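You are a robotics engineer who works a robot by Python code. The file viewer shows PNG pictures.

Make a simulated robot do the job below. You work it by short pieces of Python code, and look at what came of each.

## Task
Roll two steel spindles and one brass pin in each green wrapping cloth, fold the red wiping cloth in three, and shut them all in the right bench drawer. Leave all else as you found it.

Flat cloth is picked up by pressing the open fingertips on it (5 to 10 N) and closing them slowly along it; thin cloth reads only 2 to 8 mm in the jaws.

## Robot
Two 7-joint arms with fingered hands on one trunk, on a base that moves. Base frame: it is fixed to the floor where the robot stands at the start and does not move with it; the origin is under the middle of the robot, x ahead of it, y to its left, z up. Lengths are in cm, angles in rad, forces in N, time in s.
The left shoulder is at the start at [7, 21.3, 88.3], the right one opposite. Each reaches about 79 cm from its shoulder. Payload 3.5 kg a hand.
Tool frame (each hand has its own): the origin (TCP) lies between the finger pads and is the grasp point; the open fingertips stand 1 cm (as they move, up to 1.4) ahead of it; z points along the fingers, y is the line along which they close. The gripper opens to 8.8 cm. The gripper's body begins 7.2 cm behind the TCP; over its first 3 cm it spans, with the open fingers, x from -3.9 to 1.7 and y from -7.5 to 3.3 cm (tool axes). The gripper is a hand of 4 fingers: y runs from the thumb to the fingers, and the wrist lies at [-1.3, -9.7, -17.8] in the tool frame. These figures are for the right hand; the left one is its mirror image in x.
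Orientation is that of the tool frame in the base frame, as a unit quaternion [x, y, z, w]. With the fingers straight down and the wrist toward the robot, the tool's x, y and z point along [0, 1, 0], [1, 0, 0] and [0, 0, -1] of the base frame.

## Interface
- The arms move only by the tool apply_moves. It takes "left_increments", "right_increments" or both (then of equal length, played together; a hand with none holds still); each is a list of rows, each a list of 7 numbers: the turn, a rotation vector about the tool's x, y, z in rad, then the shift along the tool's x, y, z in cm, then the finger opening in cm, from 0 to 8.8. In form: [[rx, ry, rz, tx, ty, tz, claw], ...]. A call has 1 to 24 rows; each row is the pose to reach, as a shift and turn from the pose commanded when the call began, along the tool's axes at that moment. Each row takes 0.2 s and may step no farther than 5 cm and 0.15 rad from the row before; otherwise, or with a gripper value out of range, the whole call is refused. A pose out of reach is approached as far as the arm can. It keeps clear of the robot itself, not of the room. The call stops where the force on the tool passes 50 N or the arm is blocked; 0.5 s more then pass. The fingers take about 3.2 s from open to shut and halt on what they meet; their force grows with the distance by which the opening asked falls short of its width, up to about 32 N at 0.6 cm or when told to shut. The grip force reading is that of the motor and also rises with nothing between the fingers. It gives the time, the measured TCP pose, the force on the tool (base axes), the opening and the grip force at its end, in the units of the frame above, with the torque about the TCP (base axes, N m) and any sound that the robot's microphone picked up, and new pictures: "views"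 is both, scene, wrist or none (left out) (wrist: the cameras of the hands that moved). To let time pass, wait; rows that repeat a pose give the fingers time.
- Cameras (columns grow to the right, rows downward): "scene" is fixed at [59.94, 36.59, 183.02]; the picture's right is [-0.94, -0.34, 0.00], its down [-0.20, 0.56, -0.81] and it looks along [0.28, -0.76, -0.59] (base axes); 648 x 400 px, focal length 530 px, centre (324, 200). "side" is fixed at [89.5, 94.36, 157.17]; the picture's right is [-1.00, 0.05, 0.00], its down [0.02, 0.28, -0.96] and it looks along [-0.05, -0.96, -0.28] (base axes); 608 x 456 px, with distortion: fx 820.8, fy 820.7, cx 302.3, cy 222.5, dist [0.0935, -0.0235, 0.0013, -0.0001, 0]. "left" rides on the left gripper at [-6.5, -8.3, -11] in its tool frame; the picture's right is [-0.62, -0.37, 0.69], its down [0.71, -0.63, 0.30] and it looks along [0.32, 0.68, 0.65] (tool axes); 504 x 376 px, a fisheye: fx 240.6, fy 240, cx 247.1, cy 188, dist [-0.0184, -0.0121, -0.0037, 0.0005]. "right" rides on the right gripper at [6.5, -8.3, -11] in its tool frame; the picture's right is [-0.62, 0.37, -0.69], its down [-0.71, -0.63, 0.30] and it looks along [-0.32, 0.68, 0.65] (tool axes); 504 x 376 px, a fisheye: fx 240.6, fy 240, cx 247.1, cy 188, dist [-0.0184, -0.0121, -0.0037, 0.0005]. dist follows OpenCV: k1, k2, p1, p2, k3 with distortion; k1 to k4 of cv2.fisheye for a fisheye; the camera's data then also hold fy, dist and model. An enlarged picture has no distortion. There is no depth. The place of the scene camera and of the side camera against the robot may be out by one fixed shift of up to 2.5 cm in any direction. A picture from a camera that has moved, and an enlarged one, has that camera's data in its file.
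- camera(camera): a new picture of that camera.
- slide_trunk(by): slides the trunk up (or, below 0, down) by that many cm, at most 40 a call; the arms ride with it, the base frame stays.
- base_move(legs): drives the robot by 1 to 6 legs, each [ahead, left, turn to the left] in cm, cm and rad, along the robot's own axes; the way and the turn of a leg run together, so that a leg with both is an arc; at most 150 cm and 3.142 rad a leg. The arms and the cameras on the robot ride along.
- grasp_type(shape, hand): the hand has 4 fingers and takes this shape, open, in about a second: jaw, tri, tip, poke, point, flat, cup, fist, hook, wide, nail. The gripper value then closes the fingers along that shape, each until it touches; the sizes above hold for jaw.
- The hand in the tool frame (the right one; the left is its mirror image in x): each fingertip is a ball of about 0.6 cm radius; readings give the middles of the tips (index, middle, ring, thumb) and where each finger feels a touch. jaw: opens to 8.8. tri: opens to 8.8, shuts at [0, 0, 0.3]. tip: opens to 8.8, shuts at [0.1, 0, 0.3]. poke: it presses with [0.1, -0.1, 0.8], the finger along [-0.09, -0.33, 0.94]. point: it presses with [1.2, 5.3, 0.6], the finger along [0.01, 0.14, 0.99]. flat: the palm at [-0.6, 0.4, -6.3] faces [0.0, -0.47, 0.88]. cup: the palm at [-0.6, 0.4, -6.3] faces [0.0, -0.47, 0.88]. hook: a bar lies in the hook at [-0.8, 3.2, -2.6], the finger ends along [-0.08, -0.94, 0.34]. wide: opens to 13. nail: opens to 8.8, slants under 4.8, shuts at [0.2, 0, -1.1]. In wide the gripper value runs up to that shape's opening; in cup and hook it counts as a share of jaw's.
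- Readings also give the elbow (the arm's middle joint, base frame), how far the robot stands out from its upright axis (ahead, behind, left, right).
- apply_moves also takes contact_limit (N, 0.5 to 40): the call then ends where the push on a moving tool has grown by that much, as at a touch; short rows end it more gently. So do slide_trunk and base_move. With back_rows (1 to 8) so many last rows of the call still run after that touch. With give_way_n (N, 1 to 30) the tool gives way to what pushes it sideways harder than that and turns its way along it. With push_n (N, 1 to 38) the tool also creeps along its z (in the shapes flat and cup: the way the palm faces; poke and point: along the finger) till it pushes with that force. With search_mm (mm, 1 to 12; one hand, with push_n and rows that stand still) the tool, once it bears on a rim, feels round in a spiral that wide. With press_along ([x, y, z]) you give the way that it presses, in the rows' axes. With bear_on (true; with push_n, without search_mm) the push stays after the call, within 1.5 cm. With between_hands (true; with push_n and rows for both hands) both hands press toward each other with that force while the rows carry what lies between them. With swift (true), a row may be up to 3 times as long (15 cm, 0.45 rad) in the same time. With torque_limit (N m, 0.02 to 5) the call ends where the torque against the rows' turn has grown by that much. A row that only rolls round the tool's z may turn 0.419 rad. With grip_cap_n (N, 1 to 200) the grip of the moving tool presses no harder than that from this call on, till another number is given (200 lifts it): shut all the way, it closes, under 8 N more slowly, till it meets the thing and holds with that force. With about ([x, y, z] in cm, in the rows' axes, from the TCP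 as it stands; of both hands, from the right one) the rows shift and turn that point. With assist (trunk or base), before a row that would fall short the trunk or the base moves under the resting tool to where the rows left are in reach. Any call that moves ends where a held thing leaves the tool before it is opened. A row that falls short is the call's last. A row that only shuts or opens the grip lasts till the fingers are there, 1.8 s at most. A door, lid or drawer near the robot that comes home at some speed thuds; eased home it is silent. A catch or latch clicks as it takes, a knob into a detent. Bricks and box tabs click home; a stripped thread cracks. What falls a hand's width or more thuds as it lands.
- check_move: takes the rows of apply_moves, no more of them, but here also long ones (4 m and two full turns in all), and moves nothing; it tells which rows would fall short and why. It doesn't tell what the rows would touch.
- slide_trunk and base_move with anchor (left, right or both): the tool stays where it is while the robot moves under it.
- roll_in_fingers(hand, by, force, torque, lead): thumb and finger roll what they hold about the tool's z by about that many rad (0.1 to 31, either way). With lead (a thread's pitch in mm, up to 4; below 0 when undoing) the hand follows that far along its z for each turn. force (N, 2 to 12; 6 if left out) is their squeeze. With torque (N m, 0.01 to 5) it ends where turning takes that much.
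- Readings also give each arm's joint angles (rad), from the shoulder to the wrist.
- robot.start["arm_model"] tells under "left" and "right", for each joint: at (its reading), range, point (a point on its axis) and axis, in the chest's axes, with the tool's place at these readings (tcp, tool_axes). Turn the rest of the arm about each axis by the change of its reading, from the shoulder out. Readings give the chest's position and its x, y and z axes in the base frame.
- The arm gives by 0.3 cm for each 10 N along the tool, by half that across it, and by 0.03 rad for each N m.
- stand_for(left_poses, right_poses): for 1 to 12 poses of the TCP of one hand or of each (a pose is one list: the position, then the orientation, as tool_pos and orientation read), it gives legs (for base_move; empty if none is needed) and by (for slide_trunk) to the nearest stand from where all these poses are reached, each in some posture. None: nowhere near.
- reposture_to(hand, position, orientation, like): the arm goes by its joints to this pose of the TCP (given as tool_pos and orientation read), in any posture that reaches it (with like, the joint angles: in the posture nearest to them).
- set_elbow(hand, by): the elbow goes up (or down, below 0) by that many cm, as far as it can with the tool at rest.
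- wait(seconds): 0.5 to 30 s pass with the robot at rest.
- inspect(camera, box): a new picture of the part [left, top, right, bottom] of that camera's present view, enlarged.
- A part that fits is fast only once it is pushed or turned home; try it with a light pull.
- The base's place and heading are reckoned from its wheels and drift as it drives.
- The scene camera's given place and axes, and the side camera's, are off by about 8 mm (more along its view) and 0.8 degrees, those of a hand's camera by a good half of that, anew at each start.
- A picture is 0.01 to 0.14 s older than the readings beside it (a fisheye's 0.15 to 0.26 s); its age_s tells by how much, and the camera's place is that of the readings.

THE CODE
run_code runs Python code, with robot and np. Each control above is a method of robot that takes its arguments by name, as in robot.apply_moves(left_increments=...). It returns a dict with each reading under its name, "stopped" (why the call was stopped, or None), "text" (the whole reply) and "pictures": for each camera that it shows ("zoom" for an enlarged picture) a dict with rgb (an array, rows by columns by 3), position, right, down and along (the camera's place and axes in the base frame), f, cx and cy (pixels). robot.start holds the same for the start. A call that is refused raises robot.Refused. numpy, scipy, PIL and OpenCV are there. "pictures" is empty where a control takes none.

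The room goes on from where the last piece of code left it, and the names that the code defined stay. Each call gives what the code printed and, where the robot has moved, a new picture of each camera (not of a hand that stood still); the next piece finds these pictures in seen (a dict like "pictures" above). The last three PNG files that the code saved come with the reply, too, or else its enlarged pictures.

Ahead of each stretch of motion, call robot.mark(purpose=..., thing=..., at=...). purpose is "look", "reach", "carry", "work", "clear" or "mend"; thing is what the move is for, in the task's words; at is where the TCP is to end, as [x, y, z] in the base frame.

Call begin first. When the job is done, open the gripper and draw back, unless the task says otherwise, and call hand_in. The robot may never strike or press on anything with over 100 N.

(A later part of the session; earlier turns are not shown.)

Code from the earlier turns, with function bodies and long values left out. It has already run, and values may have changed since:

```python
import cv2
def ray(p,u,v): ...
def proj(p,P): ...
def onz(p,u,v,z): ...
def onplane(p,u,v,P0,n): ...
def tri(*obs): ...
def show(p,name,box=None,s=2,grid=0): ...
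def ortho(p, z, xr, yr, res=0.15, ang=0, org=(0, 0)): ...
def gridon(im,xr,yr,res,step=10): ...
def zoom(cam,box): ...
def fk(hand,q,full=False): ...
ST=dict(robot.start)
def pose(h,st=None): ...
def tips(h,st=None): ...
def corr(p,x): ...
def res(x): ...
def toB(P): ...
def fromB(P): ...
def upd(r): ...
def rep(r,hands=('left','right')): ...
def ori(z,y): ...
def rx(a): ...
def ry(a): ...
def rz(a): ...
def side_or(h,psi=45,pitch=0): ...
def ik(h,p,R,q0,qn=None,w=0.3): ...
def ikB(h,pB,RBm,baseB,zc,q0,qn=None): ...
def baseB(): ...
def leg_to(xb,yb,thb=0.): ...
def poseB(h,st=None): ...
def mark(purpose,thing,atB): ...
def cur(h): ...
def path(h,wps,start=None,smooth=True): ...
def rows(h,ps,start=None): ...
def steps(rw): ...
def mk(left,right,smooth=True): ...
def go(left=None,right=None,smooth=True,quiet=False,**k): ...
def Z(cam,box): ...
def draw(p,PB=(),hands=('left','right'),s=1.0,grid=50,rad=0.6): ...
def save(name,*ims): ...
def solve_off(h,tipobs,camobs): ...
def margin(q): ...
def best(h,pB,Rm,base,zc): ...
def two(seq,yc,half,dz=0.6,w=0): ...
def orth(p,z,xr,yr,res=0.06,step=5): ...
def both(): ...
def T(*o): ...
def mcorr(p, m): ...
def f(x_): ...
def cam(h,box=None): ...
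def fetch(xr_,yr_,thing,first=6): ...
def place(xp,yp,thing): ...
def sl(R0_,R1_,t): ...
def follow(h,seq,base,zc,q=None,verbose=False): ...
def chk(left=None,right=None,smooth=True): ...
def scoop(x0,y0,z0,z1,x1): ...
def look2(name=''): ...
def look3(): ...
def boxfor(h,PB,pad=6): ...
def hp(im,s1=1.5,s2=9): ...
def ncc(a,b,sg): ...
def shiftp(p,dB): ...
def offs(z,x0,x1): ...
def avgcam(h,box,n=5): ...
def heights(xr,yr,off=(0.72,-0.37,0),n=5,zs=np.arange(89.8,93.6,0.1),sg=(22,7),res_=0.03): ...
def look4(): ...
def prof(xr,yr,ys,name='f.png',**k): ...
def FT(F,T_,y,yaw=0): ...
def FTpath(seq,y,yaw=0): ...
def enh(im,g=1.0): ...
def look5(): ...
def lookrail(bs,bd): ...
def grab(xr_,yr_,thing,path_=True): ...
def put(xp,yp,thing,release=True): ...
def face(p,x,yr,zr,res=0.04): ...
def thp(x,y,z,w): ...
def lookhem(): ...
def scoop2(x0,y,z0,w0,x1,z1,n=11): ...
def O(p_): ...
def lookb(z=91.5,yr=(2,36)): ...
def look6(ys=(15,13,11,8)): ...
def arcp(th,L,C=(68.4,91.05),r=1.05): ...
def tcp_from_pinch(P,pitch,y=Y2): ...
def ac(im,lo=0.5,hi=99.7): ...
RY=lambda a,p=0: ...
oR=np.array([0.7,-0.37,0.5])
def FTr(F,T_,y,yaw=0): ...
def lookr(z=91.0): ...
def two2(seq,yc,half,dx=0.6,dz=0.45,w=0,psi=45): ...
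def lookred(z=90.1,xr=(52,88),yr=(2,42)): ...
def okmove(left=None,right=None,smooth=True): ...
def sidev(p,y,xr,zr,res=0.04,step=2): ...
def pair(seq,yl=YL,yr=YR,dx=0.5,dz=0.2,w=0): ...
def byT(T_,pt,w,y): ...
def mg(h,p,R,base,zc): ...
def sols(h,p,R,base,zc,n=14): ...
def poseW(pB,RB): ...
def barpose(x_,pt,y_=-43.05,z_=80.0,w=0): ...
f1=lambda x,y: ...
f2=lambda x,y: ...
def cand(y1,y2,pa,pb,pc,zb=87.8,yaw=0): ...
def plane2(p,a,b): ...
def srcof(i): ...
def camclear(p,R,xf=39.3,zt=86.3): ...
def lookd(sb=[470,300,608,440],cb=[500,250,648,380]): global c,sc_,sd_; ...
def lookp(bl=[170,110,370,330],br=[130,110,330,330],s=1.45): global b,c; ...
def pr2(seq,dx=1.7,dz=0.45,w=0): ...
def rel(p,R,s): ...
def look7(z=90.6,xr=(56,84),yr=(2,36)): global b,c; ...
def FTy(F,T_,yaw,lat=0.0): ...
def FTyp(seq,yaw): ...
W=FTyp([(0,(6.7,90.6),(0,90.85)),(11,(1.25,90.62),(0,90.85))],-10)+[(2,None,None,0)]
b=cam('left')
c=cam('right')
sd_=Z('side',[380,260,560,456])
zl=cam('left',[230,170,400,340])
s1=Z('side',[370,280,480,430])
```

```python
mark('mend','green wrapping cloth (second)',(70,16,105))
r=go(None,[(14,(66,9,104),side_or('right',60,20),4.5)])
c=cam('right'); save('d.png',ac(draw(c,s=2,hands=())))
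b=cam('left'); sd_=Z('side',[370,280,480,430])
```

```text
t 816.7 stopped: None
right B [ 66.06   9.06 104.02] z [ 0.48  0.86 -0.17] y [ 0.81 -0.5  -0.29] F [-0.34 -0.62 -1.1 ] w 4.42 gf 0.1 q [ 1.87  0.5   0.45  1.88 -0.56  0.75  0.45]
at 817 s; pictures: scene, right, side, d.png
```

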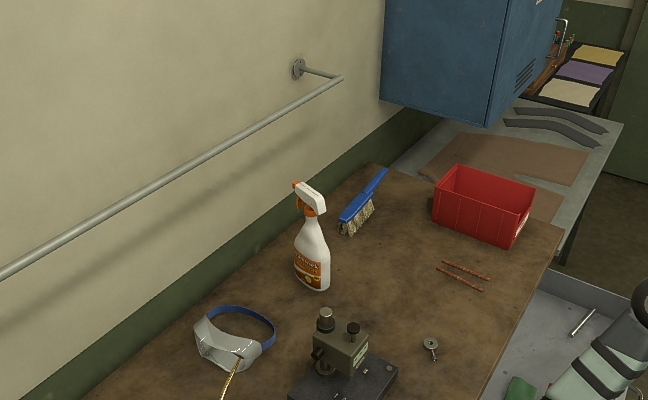

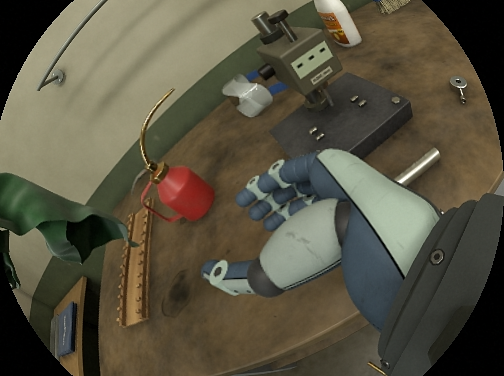

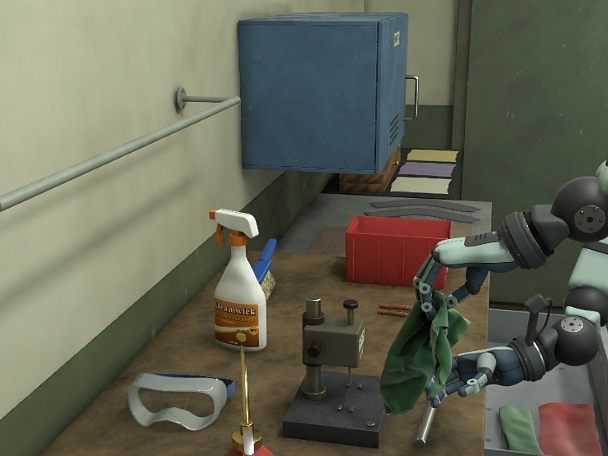

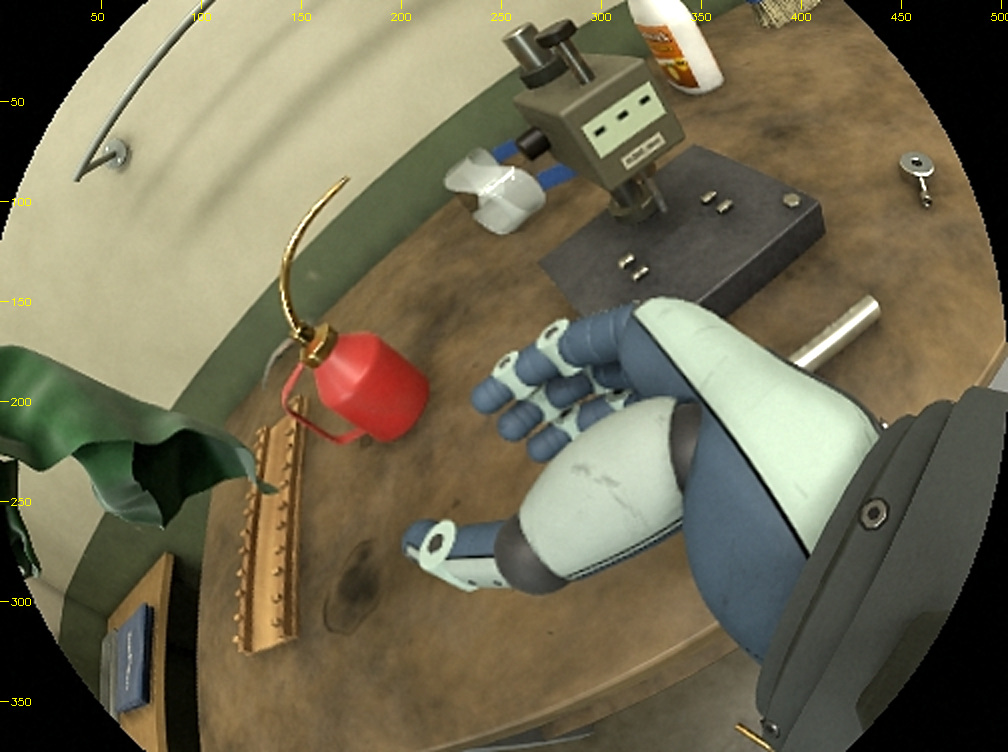

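```python
zr=cam('right',[40,180,150,280]); zl=cam('left',[320,190,400,270]); s1=Z('side',[372,365,432,425])
save('d.png',ac(draw(zr,s=1.5,hands=(),grid=25)),ac(draw(zl,s=1.5,hands=(),grid=25)))
save('e.png',ac(draw(s1,s=1.4,hands=(),grid=25)))
```

```text
at 817 s; pictures: d.png, e.png
```

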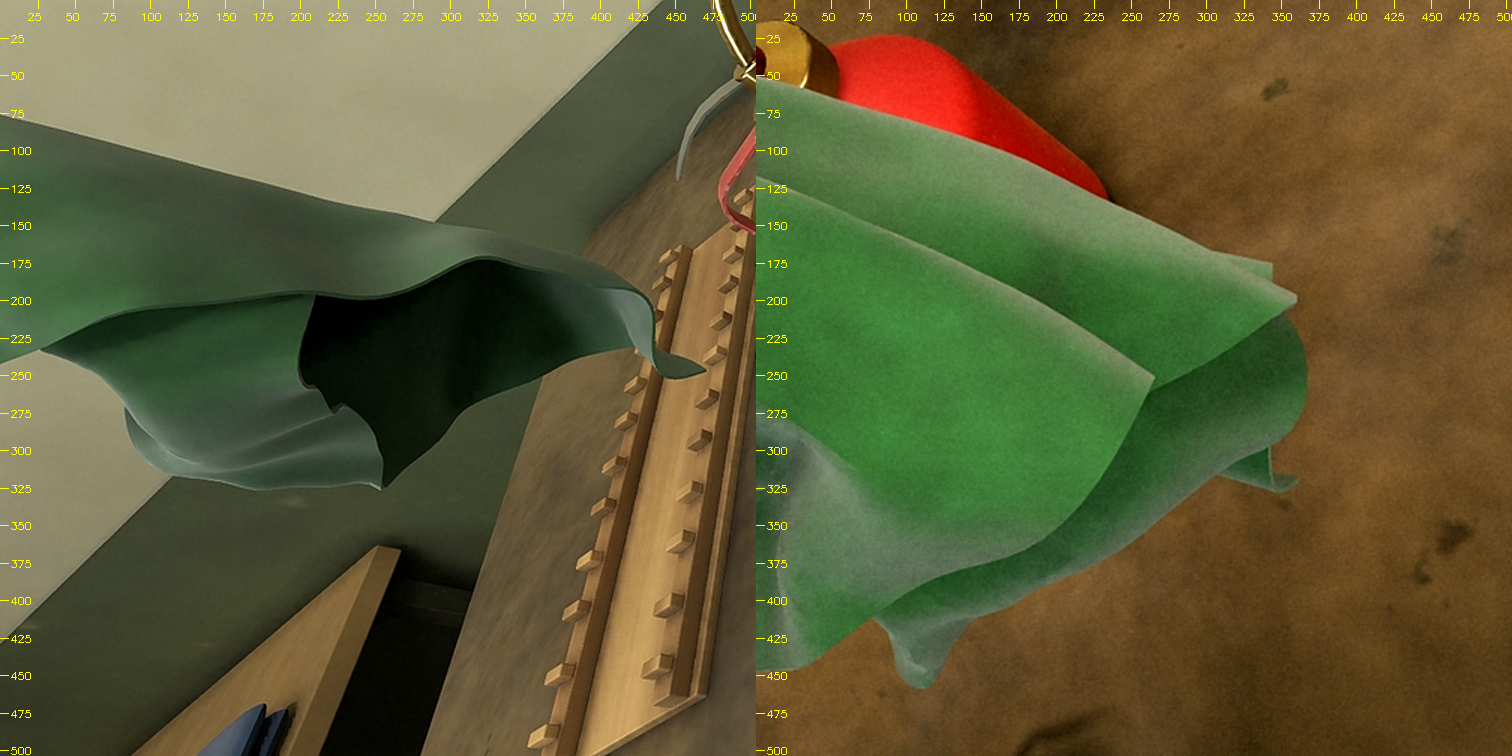

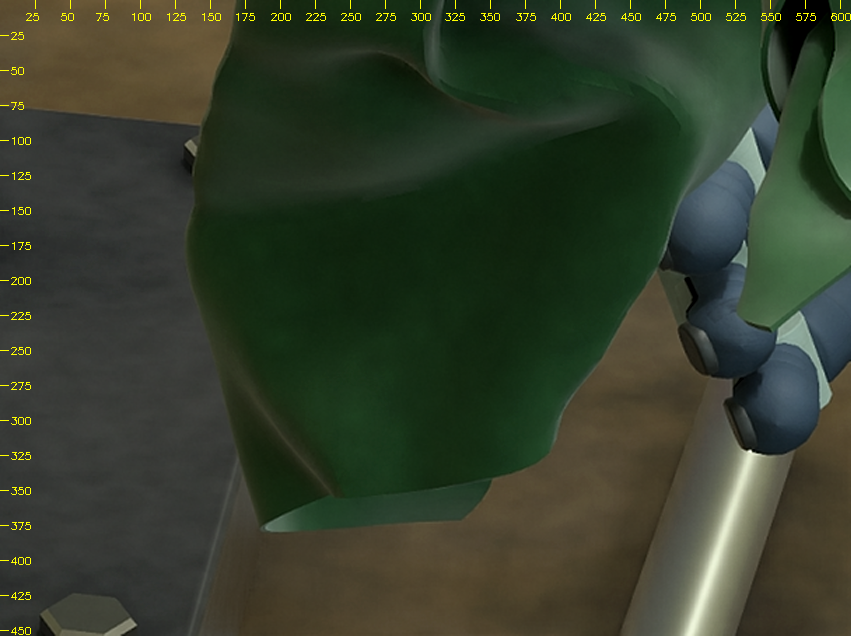

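```python
zrs=shiftp(zr,-oR)
print('tip',T((zrs,470,247),(zl,361,320)),T((zrs,470,247),(s1,335,365)),T((zrs,470,247),(s1,345,345)))
print('b',T((zrs,435,205),(s1,187,378)),T((zrs,437,205),(zl,344,175)))
print('c',T((zrs,254,325),(zl,110,455)),T((zrs,254,325),(s1,495,100)))
print('d',T((zrs,420,232),(s1,390,322)),T((zrs,420,232),(zl,310,316)))
print('e',T((zrs,320,172),(zl,360,200)),T((zrs,200,240),(zl,367,250)))
```

```text
tip (array([ 69.83,  19.19, 104.38]), [0.03, 0.03]) (array([ 69.84,  18.83, 104.77]), [0.39, 0.39]) (array([ 69.66,  18.57, 104.97]), [0.46, 0.46])
b (array([ 72.34,  20.5 , 105.36]), [0.11, 0.11]) (array([ 70.02,  17.43, 107.04]), [0.73, 0.73])
c (array([ 68.37,  24.35, 108.1 ]), [0.06, 0.06]) (array([ 66.67,  20.03, 109.99]), [1.21, 1.21])
d (array([ 69.28,  19.06, 106.25]), [0.14, 0.14]) (array([ 69.74,  19.63, 106.  ]), [0.17, 0.17])
e (array([ 68.  ,  17.1 , 110.22]), [0.13, 0.13]) (array([ 65.85,  17.68, 111.69]), [0.21, 0.21])
at 817 s; pictures: none, as the robot has not moved
```

```python
Rq=side_or('right',70,0); G=np.array([70.9,19.6,106.9])+oR
mark('mend','green wrapping cloth (second)',G)
Rw=[(5,G-6*Rq[:,2],Rq,6.6),(5,G,Rq,6.6)]
if okmove(None,Rw): r=go(None,Rw)
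zr=cam('right',[120,130,330,330]); zl=cam('left',[300,160,420,280]); s1=Z('side',[362,355,452,435])
save('d.png',ac(draw(zr,s=1.4,hands=('right',))),ac(draw(zl,s=1.4,hands=())))
save('e.png',ac(draw(s1,s=1.2,hands=())))
```

```text
t 819.3 stopped: None
right B [ 71.63  19.24 107.35] z [0.34 0.94 0.  ] y [ 0.94 -0.34 -0.  ] F [-0.3  -1.13 -0.9 ] w 6.63 gf 0.1 q [ 1.65  0.23  0.55  1.39 -0.82  0.64  0.29]
at 819 s; pictures: scene, right, side, d.png, e.png
```

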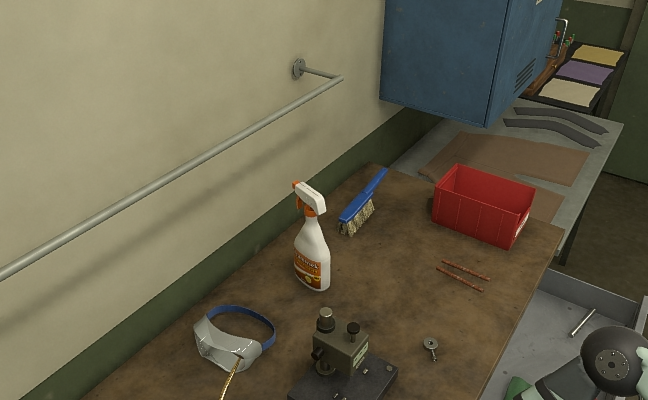

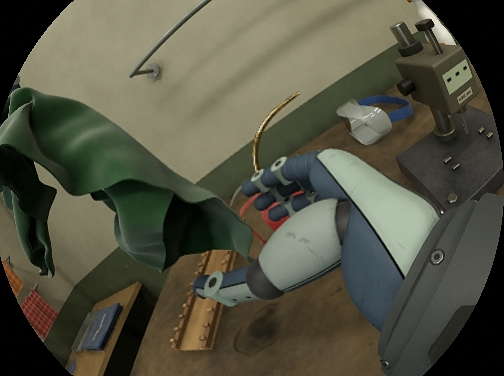

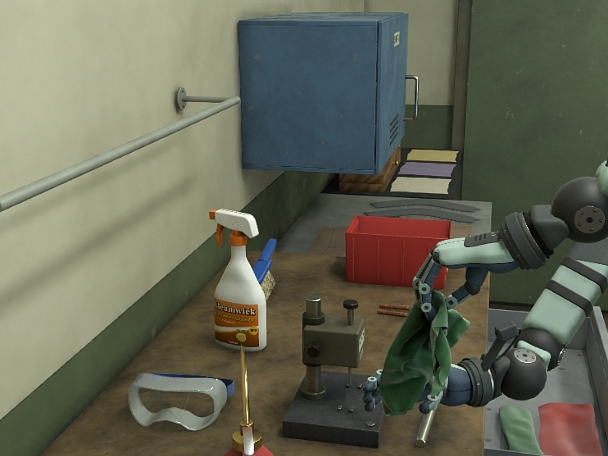

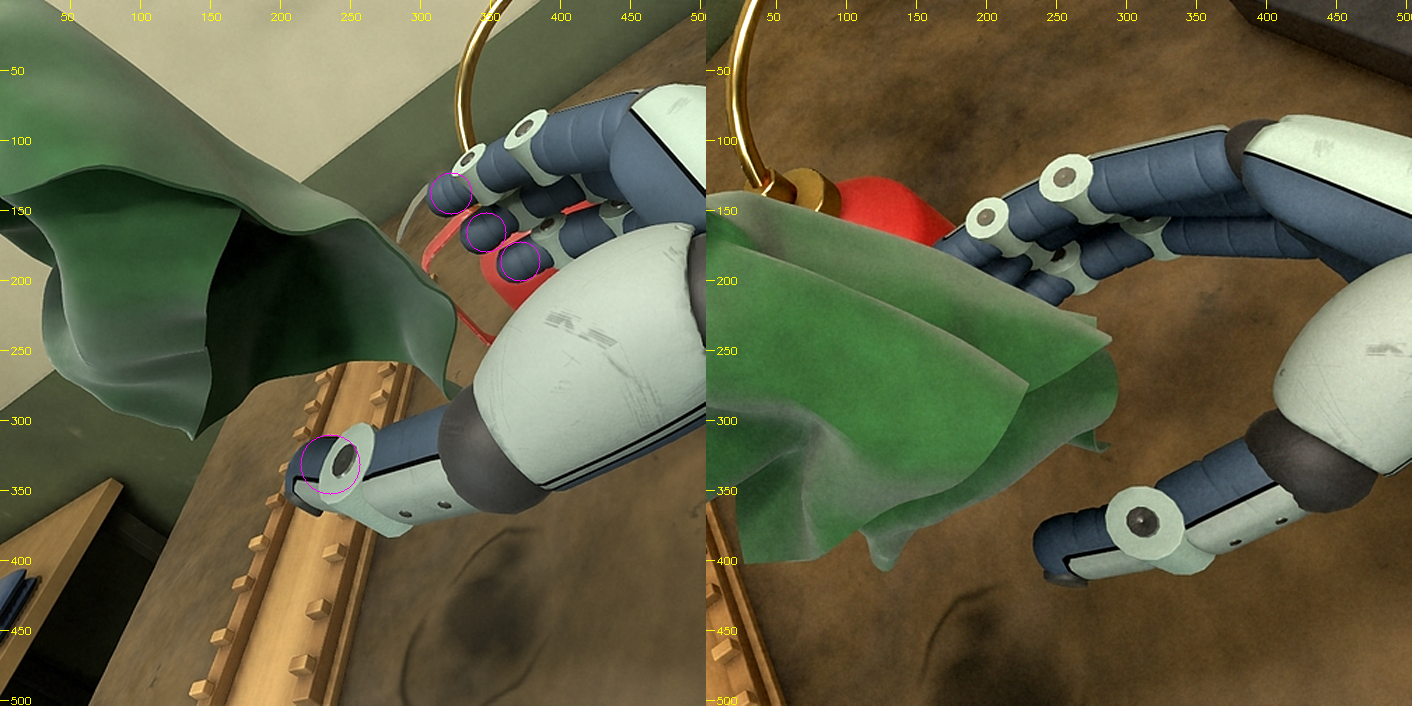

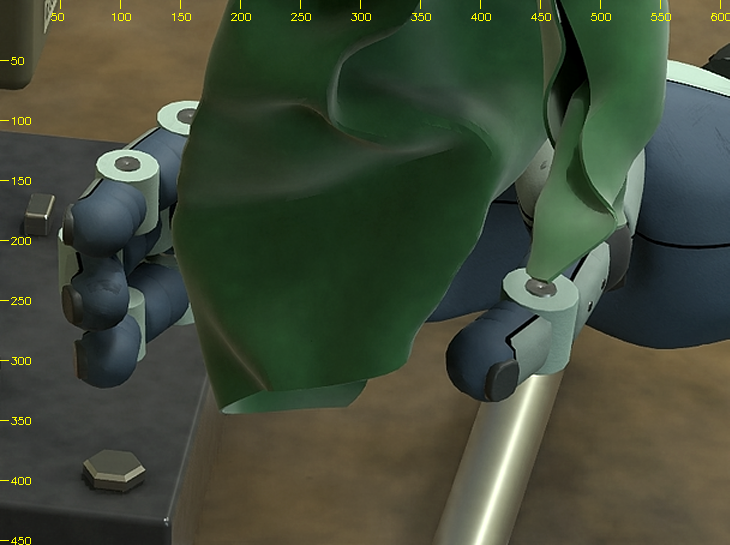

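```python
G2=G+1.3*Rq[:,2]+0.2*Rq[:,1]+np.array([0,0,0.1])
r=go(None,[(2,G2,Rq,6.0)]+[(1,None,None,w) for w in (5,4,3,2,1)]+[(1,None,None,0),(2,None,None,0)],smooth=False,grip_cap_n=20)
print(ST['right_fingertips'])
zr=cam('right',[120,130,330,330]); s1=Z('side',[362,355,452,435])
save('d.png',ac(draw(zr,s=1.4,hands=('right',))),ac(draw(s1,s=1.2,hands=())))
```

```text
t 824.6 stopped: None
right B [ 72.16  20.41 107.52] z [ 0.34  0.94 -0.  ] y [ 0.94 -0.34 -0.  ] F [-0.34 -0.62 -0.9 ] w 0.0 gf 19.8 q [ 1.64  0.2   0.57  1.36 -0.78  0.64  0.31]
[[0.67, 0.2, 0.29], [-0.78, 0.15, 0.3], [-2.33, -0.17, 0.01], [-0.05, -0.43, 0.22]]
at 825 s; pictures: scene, right, side, d.png
```

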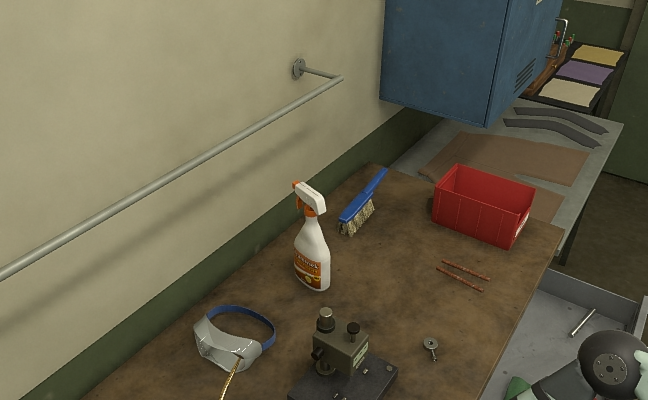

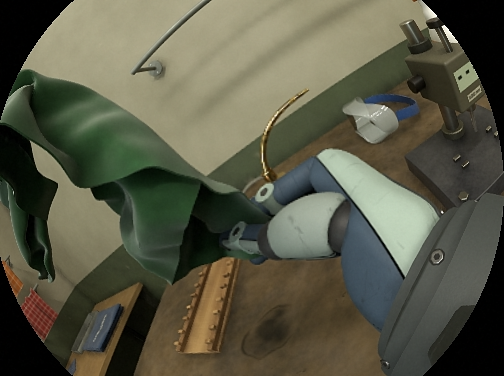

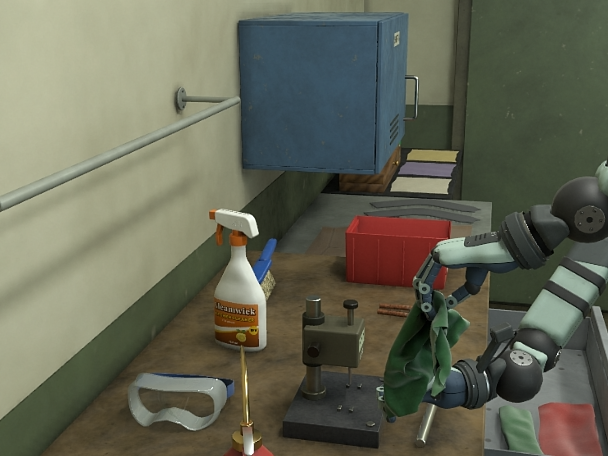

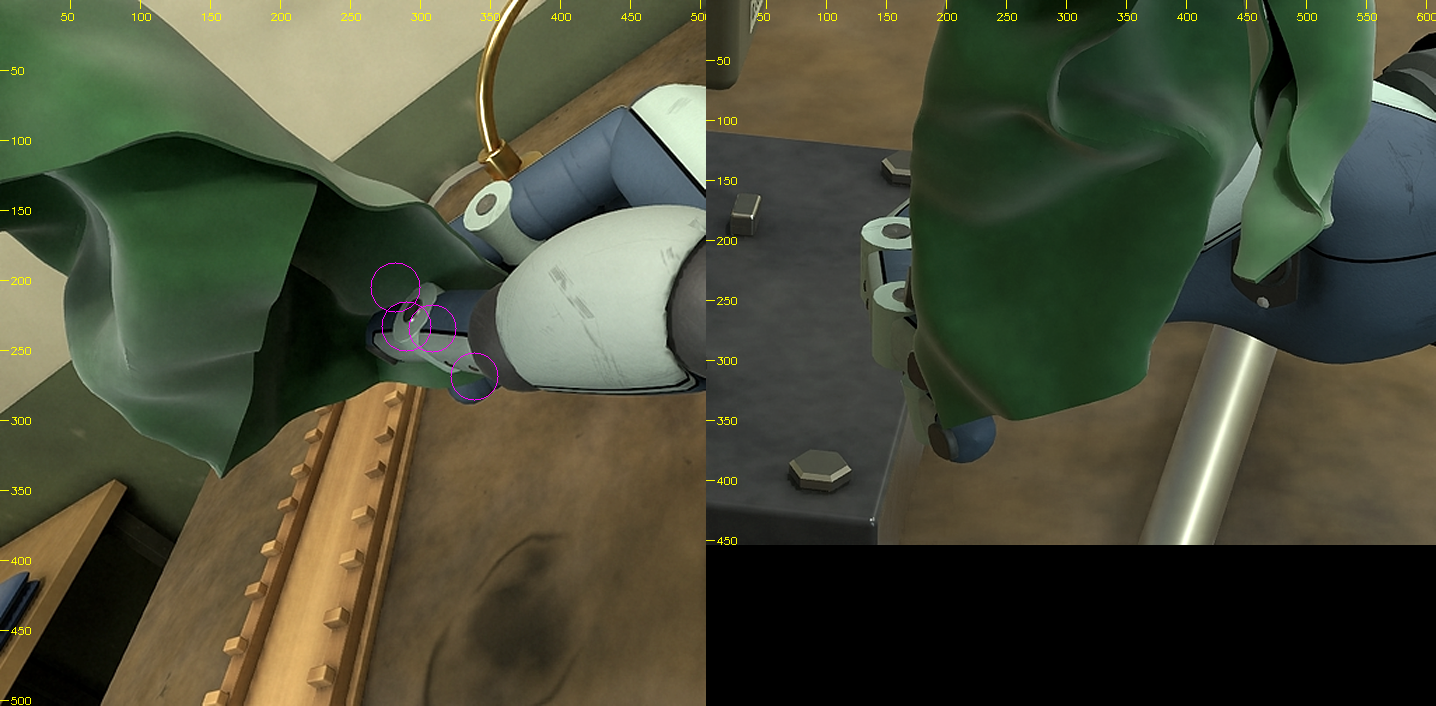

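```python
Rw=[(8,(69,15,115),side_or('right',70,25),0)]; Lw=[(8,(66,30.3,116),O(-20),0)]
if okmove(Lw,Rw): r=go(Lw,Rw)
s1=Z('side',[362,275,502,445]); save('e.png',ac(draw(s1,s=1.2,hands=())),ac(draw(cam('right'),s=1.3,hands=())))
Rh_=rx(38)@O(-10)
Rw=[(4,(69,15,115.5),side_or('right',70,25),0),(12,(67,16,131),Rh_,0)]; Lw=[(4,(66,30.6,116.5),O(-20),4.5),(3,(65,33,120),O(-20),4.5),(9,(62,42,112),O(-30),4.5)]
print(steps(mk(Lw,Rw)['right_increments']),okmove(Lw,Rw))
```

```text
t 826.8 stopped: None
left B [ 66.03  30.29 115.89] z [ 0.34  0.   -0.94] y [ 0.94 -0.    0.34] F [ 1.03 -0.32  0.3 ] w 0.65 gf 20.0 q [ 2.39  0.45  0.82  1.94  0.83  0.42 -0.18]
right B [ 69.04  14.99 115.01] z [ 0.31  0.94 -0.15] y [ 0.85 -0.34 -0.4 ] F [-0.31 -0.72 -1.5 ] w 0.0 gf 19.8 q [ 2.11  0.47  0.66  1.79 -0.14  0.39  0.81]
(np.float64(2.13), np.float64(0.082)) True
at 827 s; pictures: scene, right, left, side, e.png
```

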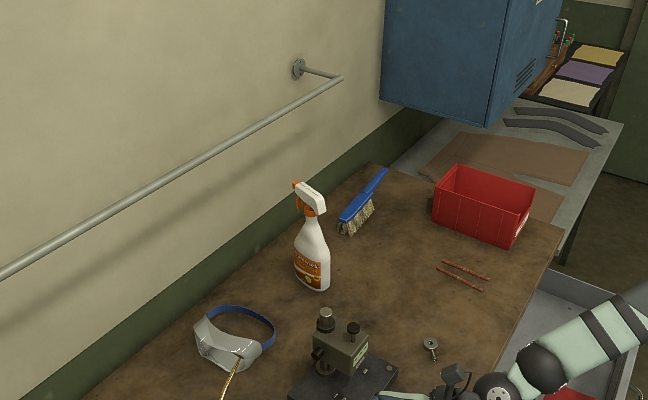

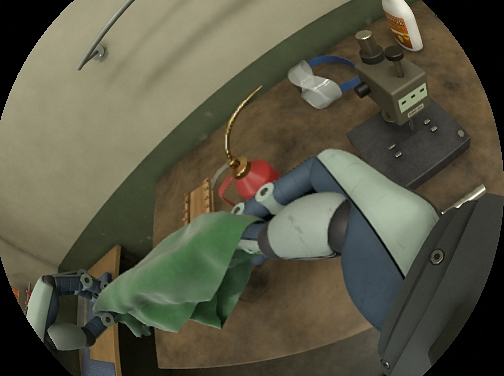

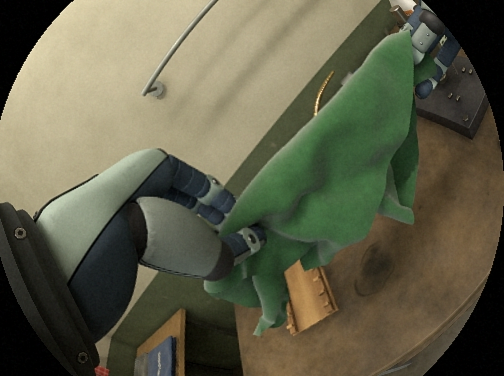

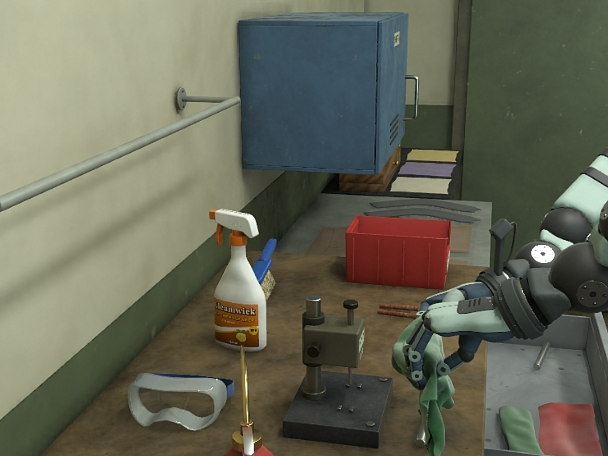

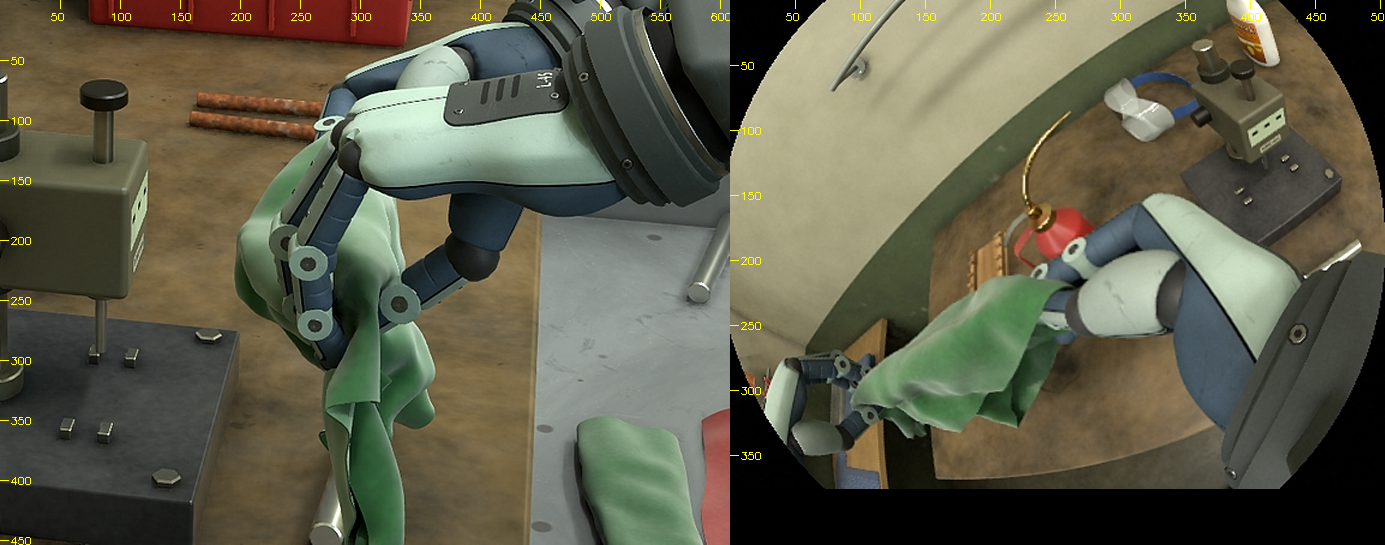

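```python
import inspect as _ins
print(baseB(), cur('left')[0], cur('right')[0])
print(Lw, Rw)
```

```text
[ 6.9  16.82 -0.01] [ 66.03  30.29 115.89] [ 69.04  14.99 115.01]
[(4, (66, 30.6, 116.5), array([[ 0.  ,  0.94,  0.34],
       [ 1.  ,  0.  ,  0.  ],
       [ 0.  ,  0.34, -0.94]]), 4.5), (3, (65, 33, 120), array([[ 0.  ,  0.94,  0.34],
       [ 1.  ,  0.  ,  0.  ],
       [ 0.  ,  0.34, -0.94]]), 4.5), (9, (62, 42, 112), array([[ 0.  ,  0.87,  0.5 ],
       [ 1.  ,  0.  ,  0.  ],
       [ 0.  ,  0.5 , -0.87]]), 4.5)] [(4, (69, 15, 115.5), array([[ 0.42,  0.85,  0.31],
       [ 0.  , -0.34,  0.94],
       [ 0.91, -0.4 , -0.14]]), 0), (12, (67, 16, 131), array([[ 0.  ,  0.98,  0.17],
       [ 0.79, -0.11,  0.61],
       [ 0.62,  0.14, -0.78]]), 0)]
at 827 s; pictures: none, as the robot has not moved
```

```python
ps=cam('left'); pr=cam('right')
s1=robot.camera(camera='scene')['pictures']['scene']; s2=robot.camera(camera='side')['pictures']['side']
save('d.png',draw(ps,s=1.6),draw(pr,s=1.6))
save('e.png',cv2.resize(s1['rgb'],None,fx=1.4,fy=1.4),cv2.resize(s2['rgb'],None,fx=1.4,fy=1.4))
print(ST['left_grip_width'],ST['right_grip_width'])
for k in ST:
    print(k, ST[k] if len(str(ST[k]))<200 else '...')
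```

```text
0.65 0.0
stopped None
text ...
time 826.8
left_tool_pos [71.86, 10.65, 115.89]
left_orientation [0.788, 0.591, 0.106, 0.139]
left_wrist_force [0.9, -0.6, 0.3]
left_torque [0.08, 0.15, 0.03]
left_grip_width 0.65
left_grip_force 20.0
left_shape jaw
left_fingertips [[-0.31, 0.93, 0.35], [0.96, 0.75, 0.22], [2.33, 0.39, 0.12], [0.08, -0.21, 0.0]]
left_joint angles [2.393, 0.45, 0.824, 1.941, 0.833, 0.424, -0.18]
left_elbow [46.48, 37.29, 143.99]
right_tool_pos [70.48, -4.88, 115.01]
right_orientation [0.73, 0.209, 0.502, -0.415]
right_wrist_force [-0.5, -0.6, -1.5]
right_torque [0.1, -0.22, 0.05]
right_grip_width 0.0
right_grip_force 19.8
right_shape jaw
right_fingertips [[0.54, 0.19, 0.41], [-0.78, 0.15, 0.3], [-2.33, -0.17, 0.01], [-0.05, -0.43, 0.22]]
right_joint angles [2.11, 0.471, 0.663, 1.791, -0.136, 0.386, 0.806]
right_elbow [31.92, -26.5, 137.1]
trunk travel left (down, up) [-81.4, 2.6]
robot x, y, heading [11.32, 14.22, -0.289]
stands out [64.0, 26.0, 40.0, 40.0]
chest position [11.7, 14.04, 125.15]
chest axes [[0.9582, -0.286, -0.0037], [0.286, 0.9582, 0.0001], [0.0035, -0.0012, 1.0]]
pictures ...
arm_model ...
left joints allow a turn about the tool's z of [3.84, -1.745]
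right joints allow a turn about the tool's z of [2.618, -1.92]
left_mean force [0.91, -0.34, 0.04]
right_mean force [-0.51, -0.47, -0.97]
left_touch [[-0.81, 1.12, 1.02], None, None, None]
stopped in row 3 (left hand) the held thing left the tool; the commanded pose is now the measured one
stopped in row 6 (left hand) the held thing left the tool; the commanded pose is now the measured one
stopped in row 5 (left hand) the force on the tool changed by as much as was asked; the commanded pose now lies on the row's line, as far along as the tool got
stopped in row 6 (right hand) the force on the tool changed by as much as was asked; the commanded pose now lies on the row's line, as far along as the tool got
right_touch [[-0.04, 1.25, 0.9], None, None, None]
stopped in row 5 (right hand) the force on the tool changed by as much as was asked; the commanded pose now lies on the row's line, as far along as the tool got
stopped in row 4 (left hand) the held thing left the tool; the commanded pose is now the measured one
stopped in row 8 (right hand) the force on the tool changed by as much as was asked; the commanded pose now lies on the row's line, as far along as the tool got
left hand out of reach, approached as far as the arm can row 1 (row 1: joint 4 at its end (1 is at the shoulder); short by 1.2 cm and 0.0 rad)
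stopped in row 4 (right hand) the force on the tool changed by as much as was asked; the commanded pose now lies on the row's line, as far along as the tool got
stopped in row 2 (right hand) the force on the tool changed by as much as was asked; the commanded pose now lies on the row's line, as far along as the tool got
stopped in row 10 (left hand) the held thing left the tool; the commanded pose is now the measured one
stopped in row 1 (left hand) the held thing left the tool; the commanded pose is now the measured one
at 827 s; pictures: d.png, e.png
```

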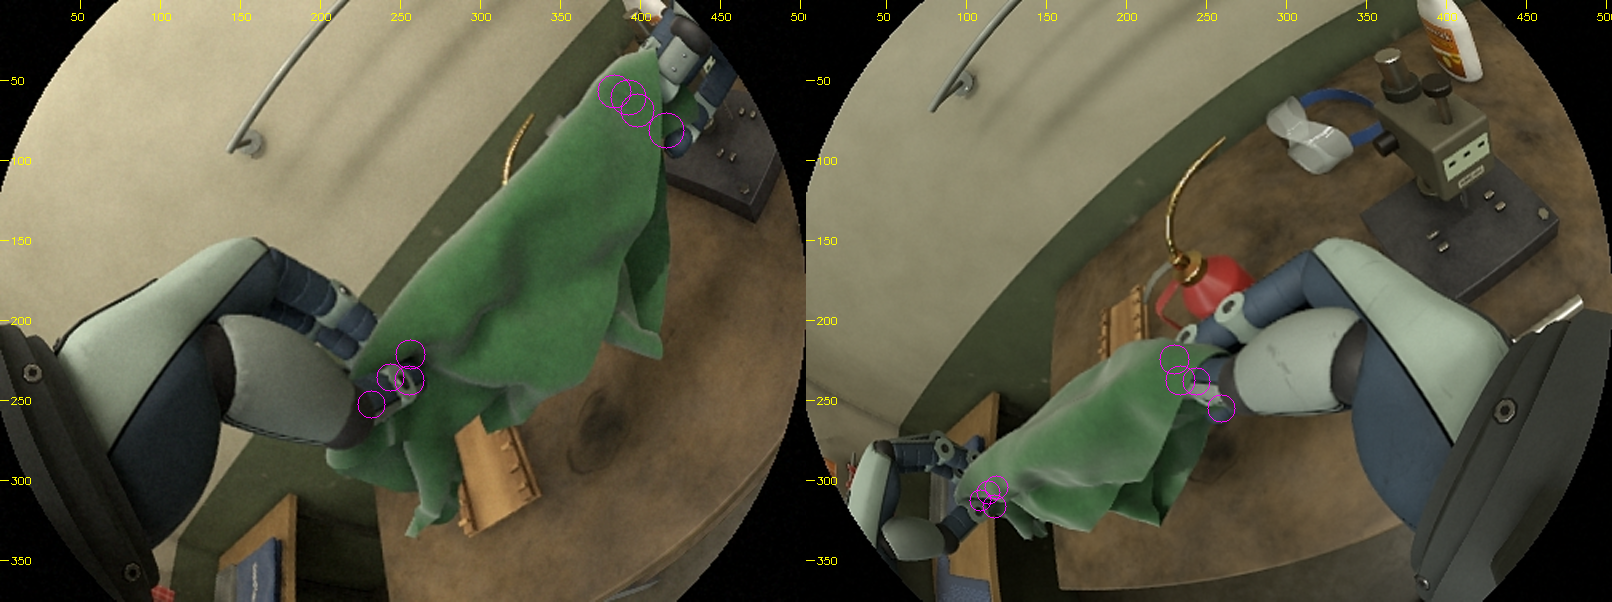

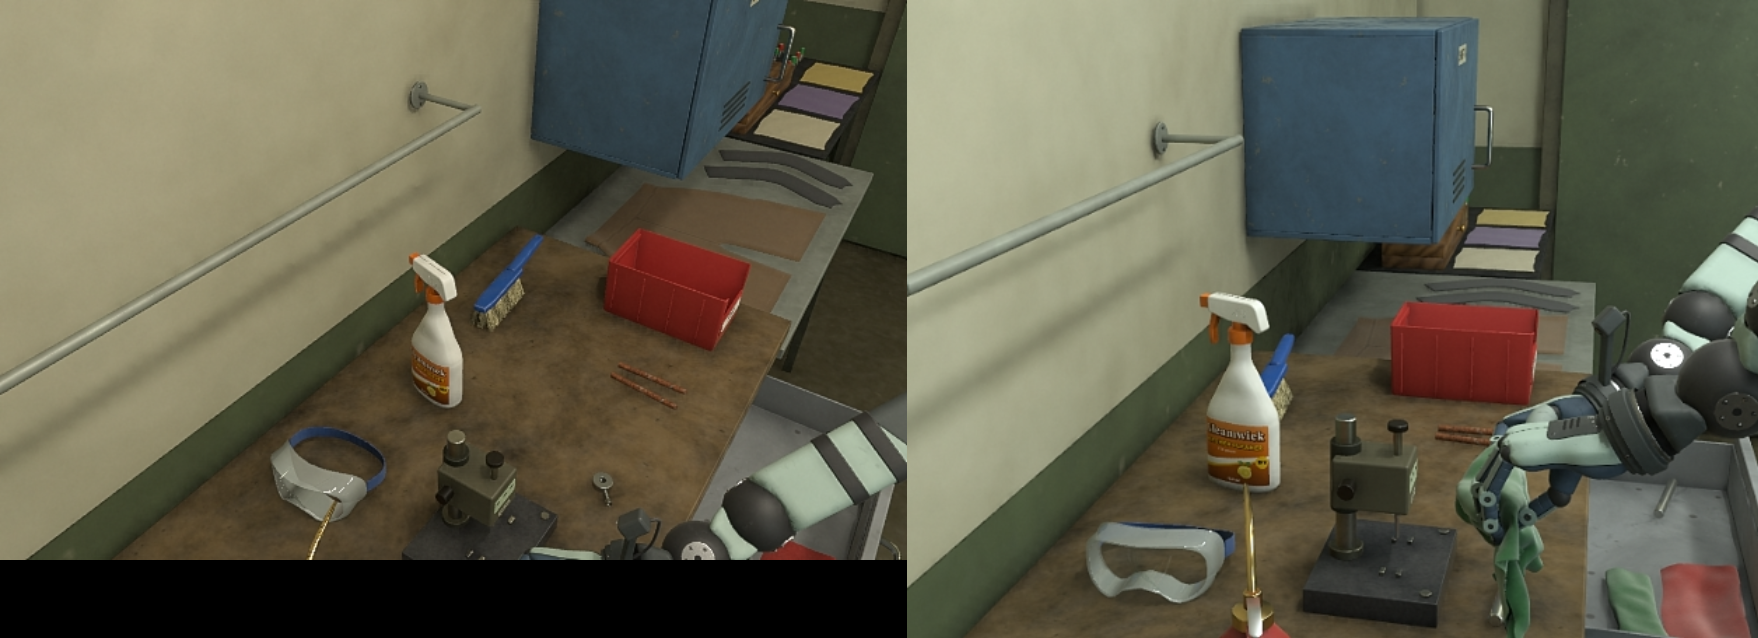

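```python
mark('mend','green wrapping cloth',(67,16,131))
if okmove(Lw,Rw):
    r=go(Lw,Rw)
    ps=cam('left'); pr=cam('right')
    s2=robot.camera(camera='side')['pictures']['side']
    save('d.png',draw(ps,s=1.6),draw(pr,s=1.6))
    save('e.png',cv2.resize(s2['rgb'],None,fx=2,fy=2))
```

```text
t 831.4 stopped: None
left B [ 62.03  42.06 112.07] z [ 0.5  -0.01 -0.87] y [0.87 0.   0.5 ] F [ 1.2  -0.17  0.6 ] w 4.49 gf 0.1 q [ 2.44  1.01  0.58  2.23  0.45  0.78 -0.75]
right B [ 66.93  16.02 130.96] z [ 0.18  0.61 -0.77] y [ 0.98 -0.11  0.14] F [-0.2  -0.37 -1.1 ] w 0.0 gf 19.9 q [ 2.67  0.21  0.58  1.62  0.17 -0.18  0.4 ]
at 832 s; pictures: scene, right, left, side, d.png, e.png
```

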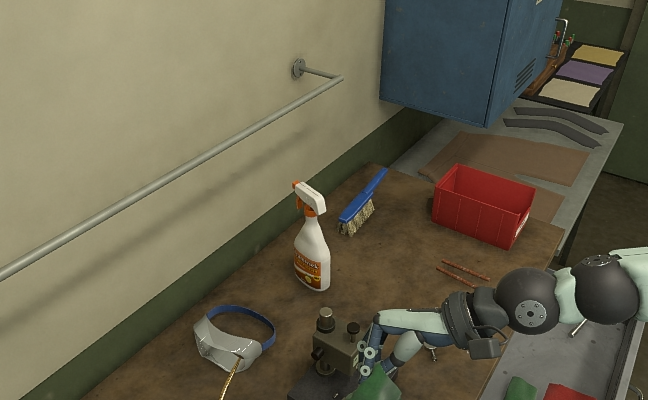

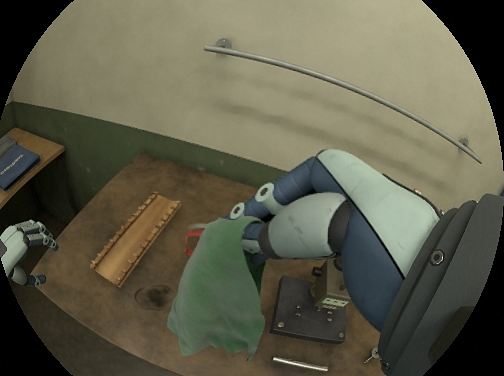

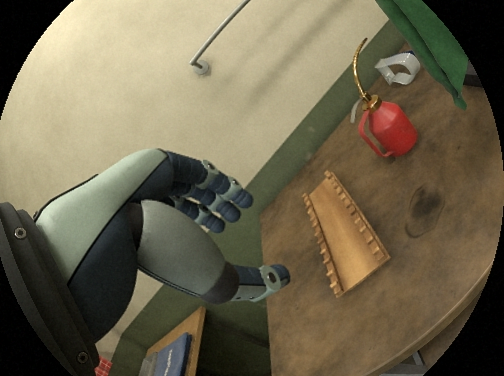

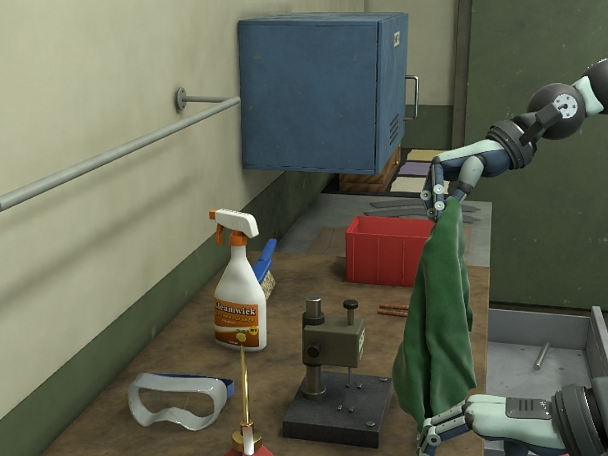

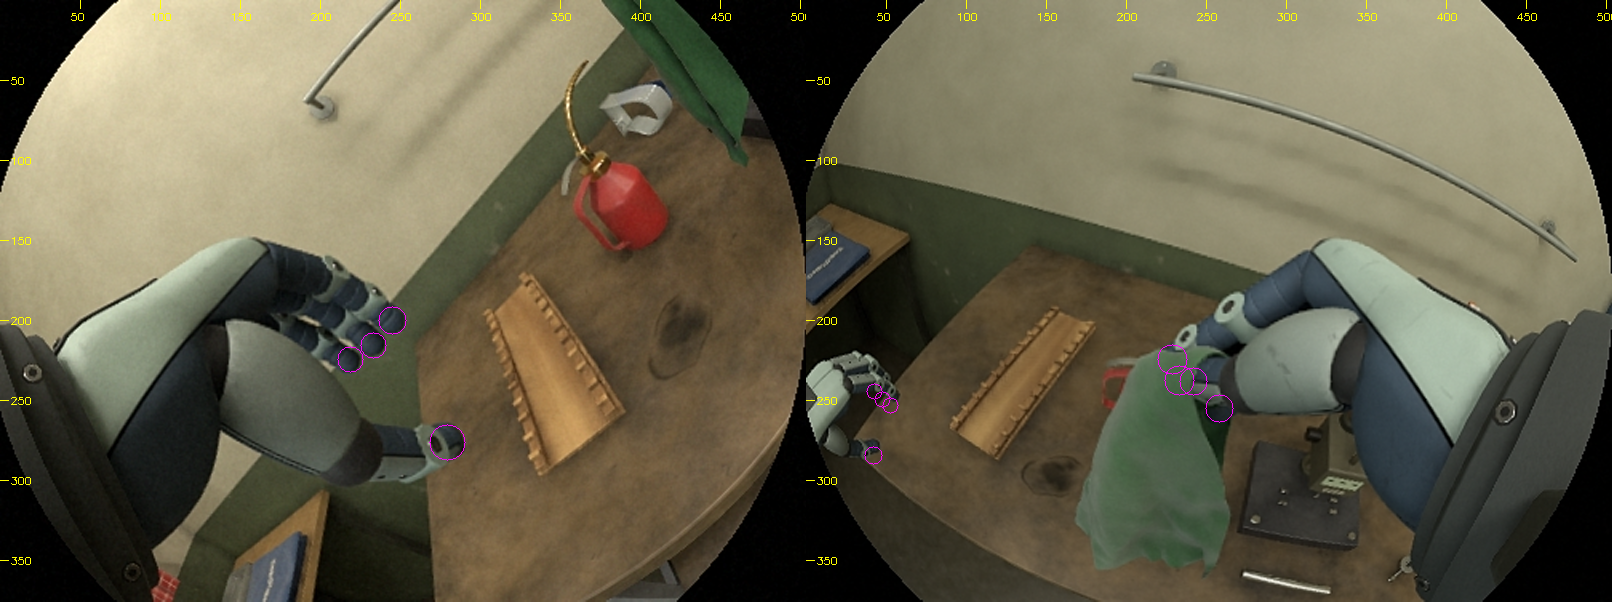

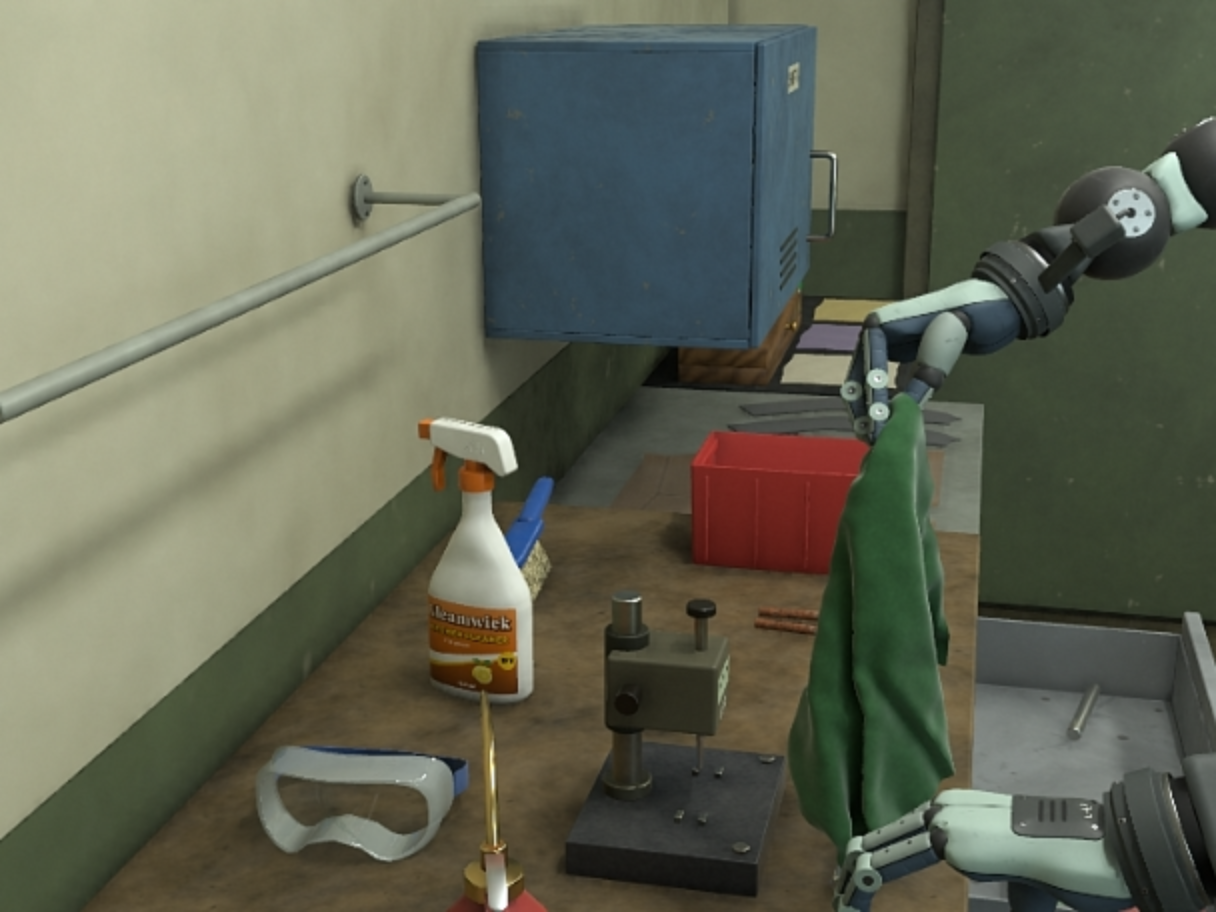

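```python
zs=Z('side',[360,180,540,456]); zr=cam('right',[150,200,300,376]); zl=cam('left',[360,0,504,140])
save('d.png',draw(zs,s=1.6,hands=()))
save('e.png',ac(draw(zr,s=1.6,hands=())),ac(draw(zl,s=1.6,hands=())))
print(zs['rgb'].shape,zr['rgb'].shape,zl['rgb'].shape)
print(toB(zs['position']),toB(zr['position']),toB(zl['position']))
```

```text
(454, 608, 3) (504, 504, 3) (504, 504, 3)
[ 60.35 114.57 158.59] [ 56.75  15.21 142.29] [ 49.77  35.76 117.45]
at 833 s; pictures: d.png, e.png
```

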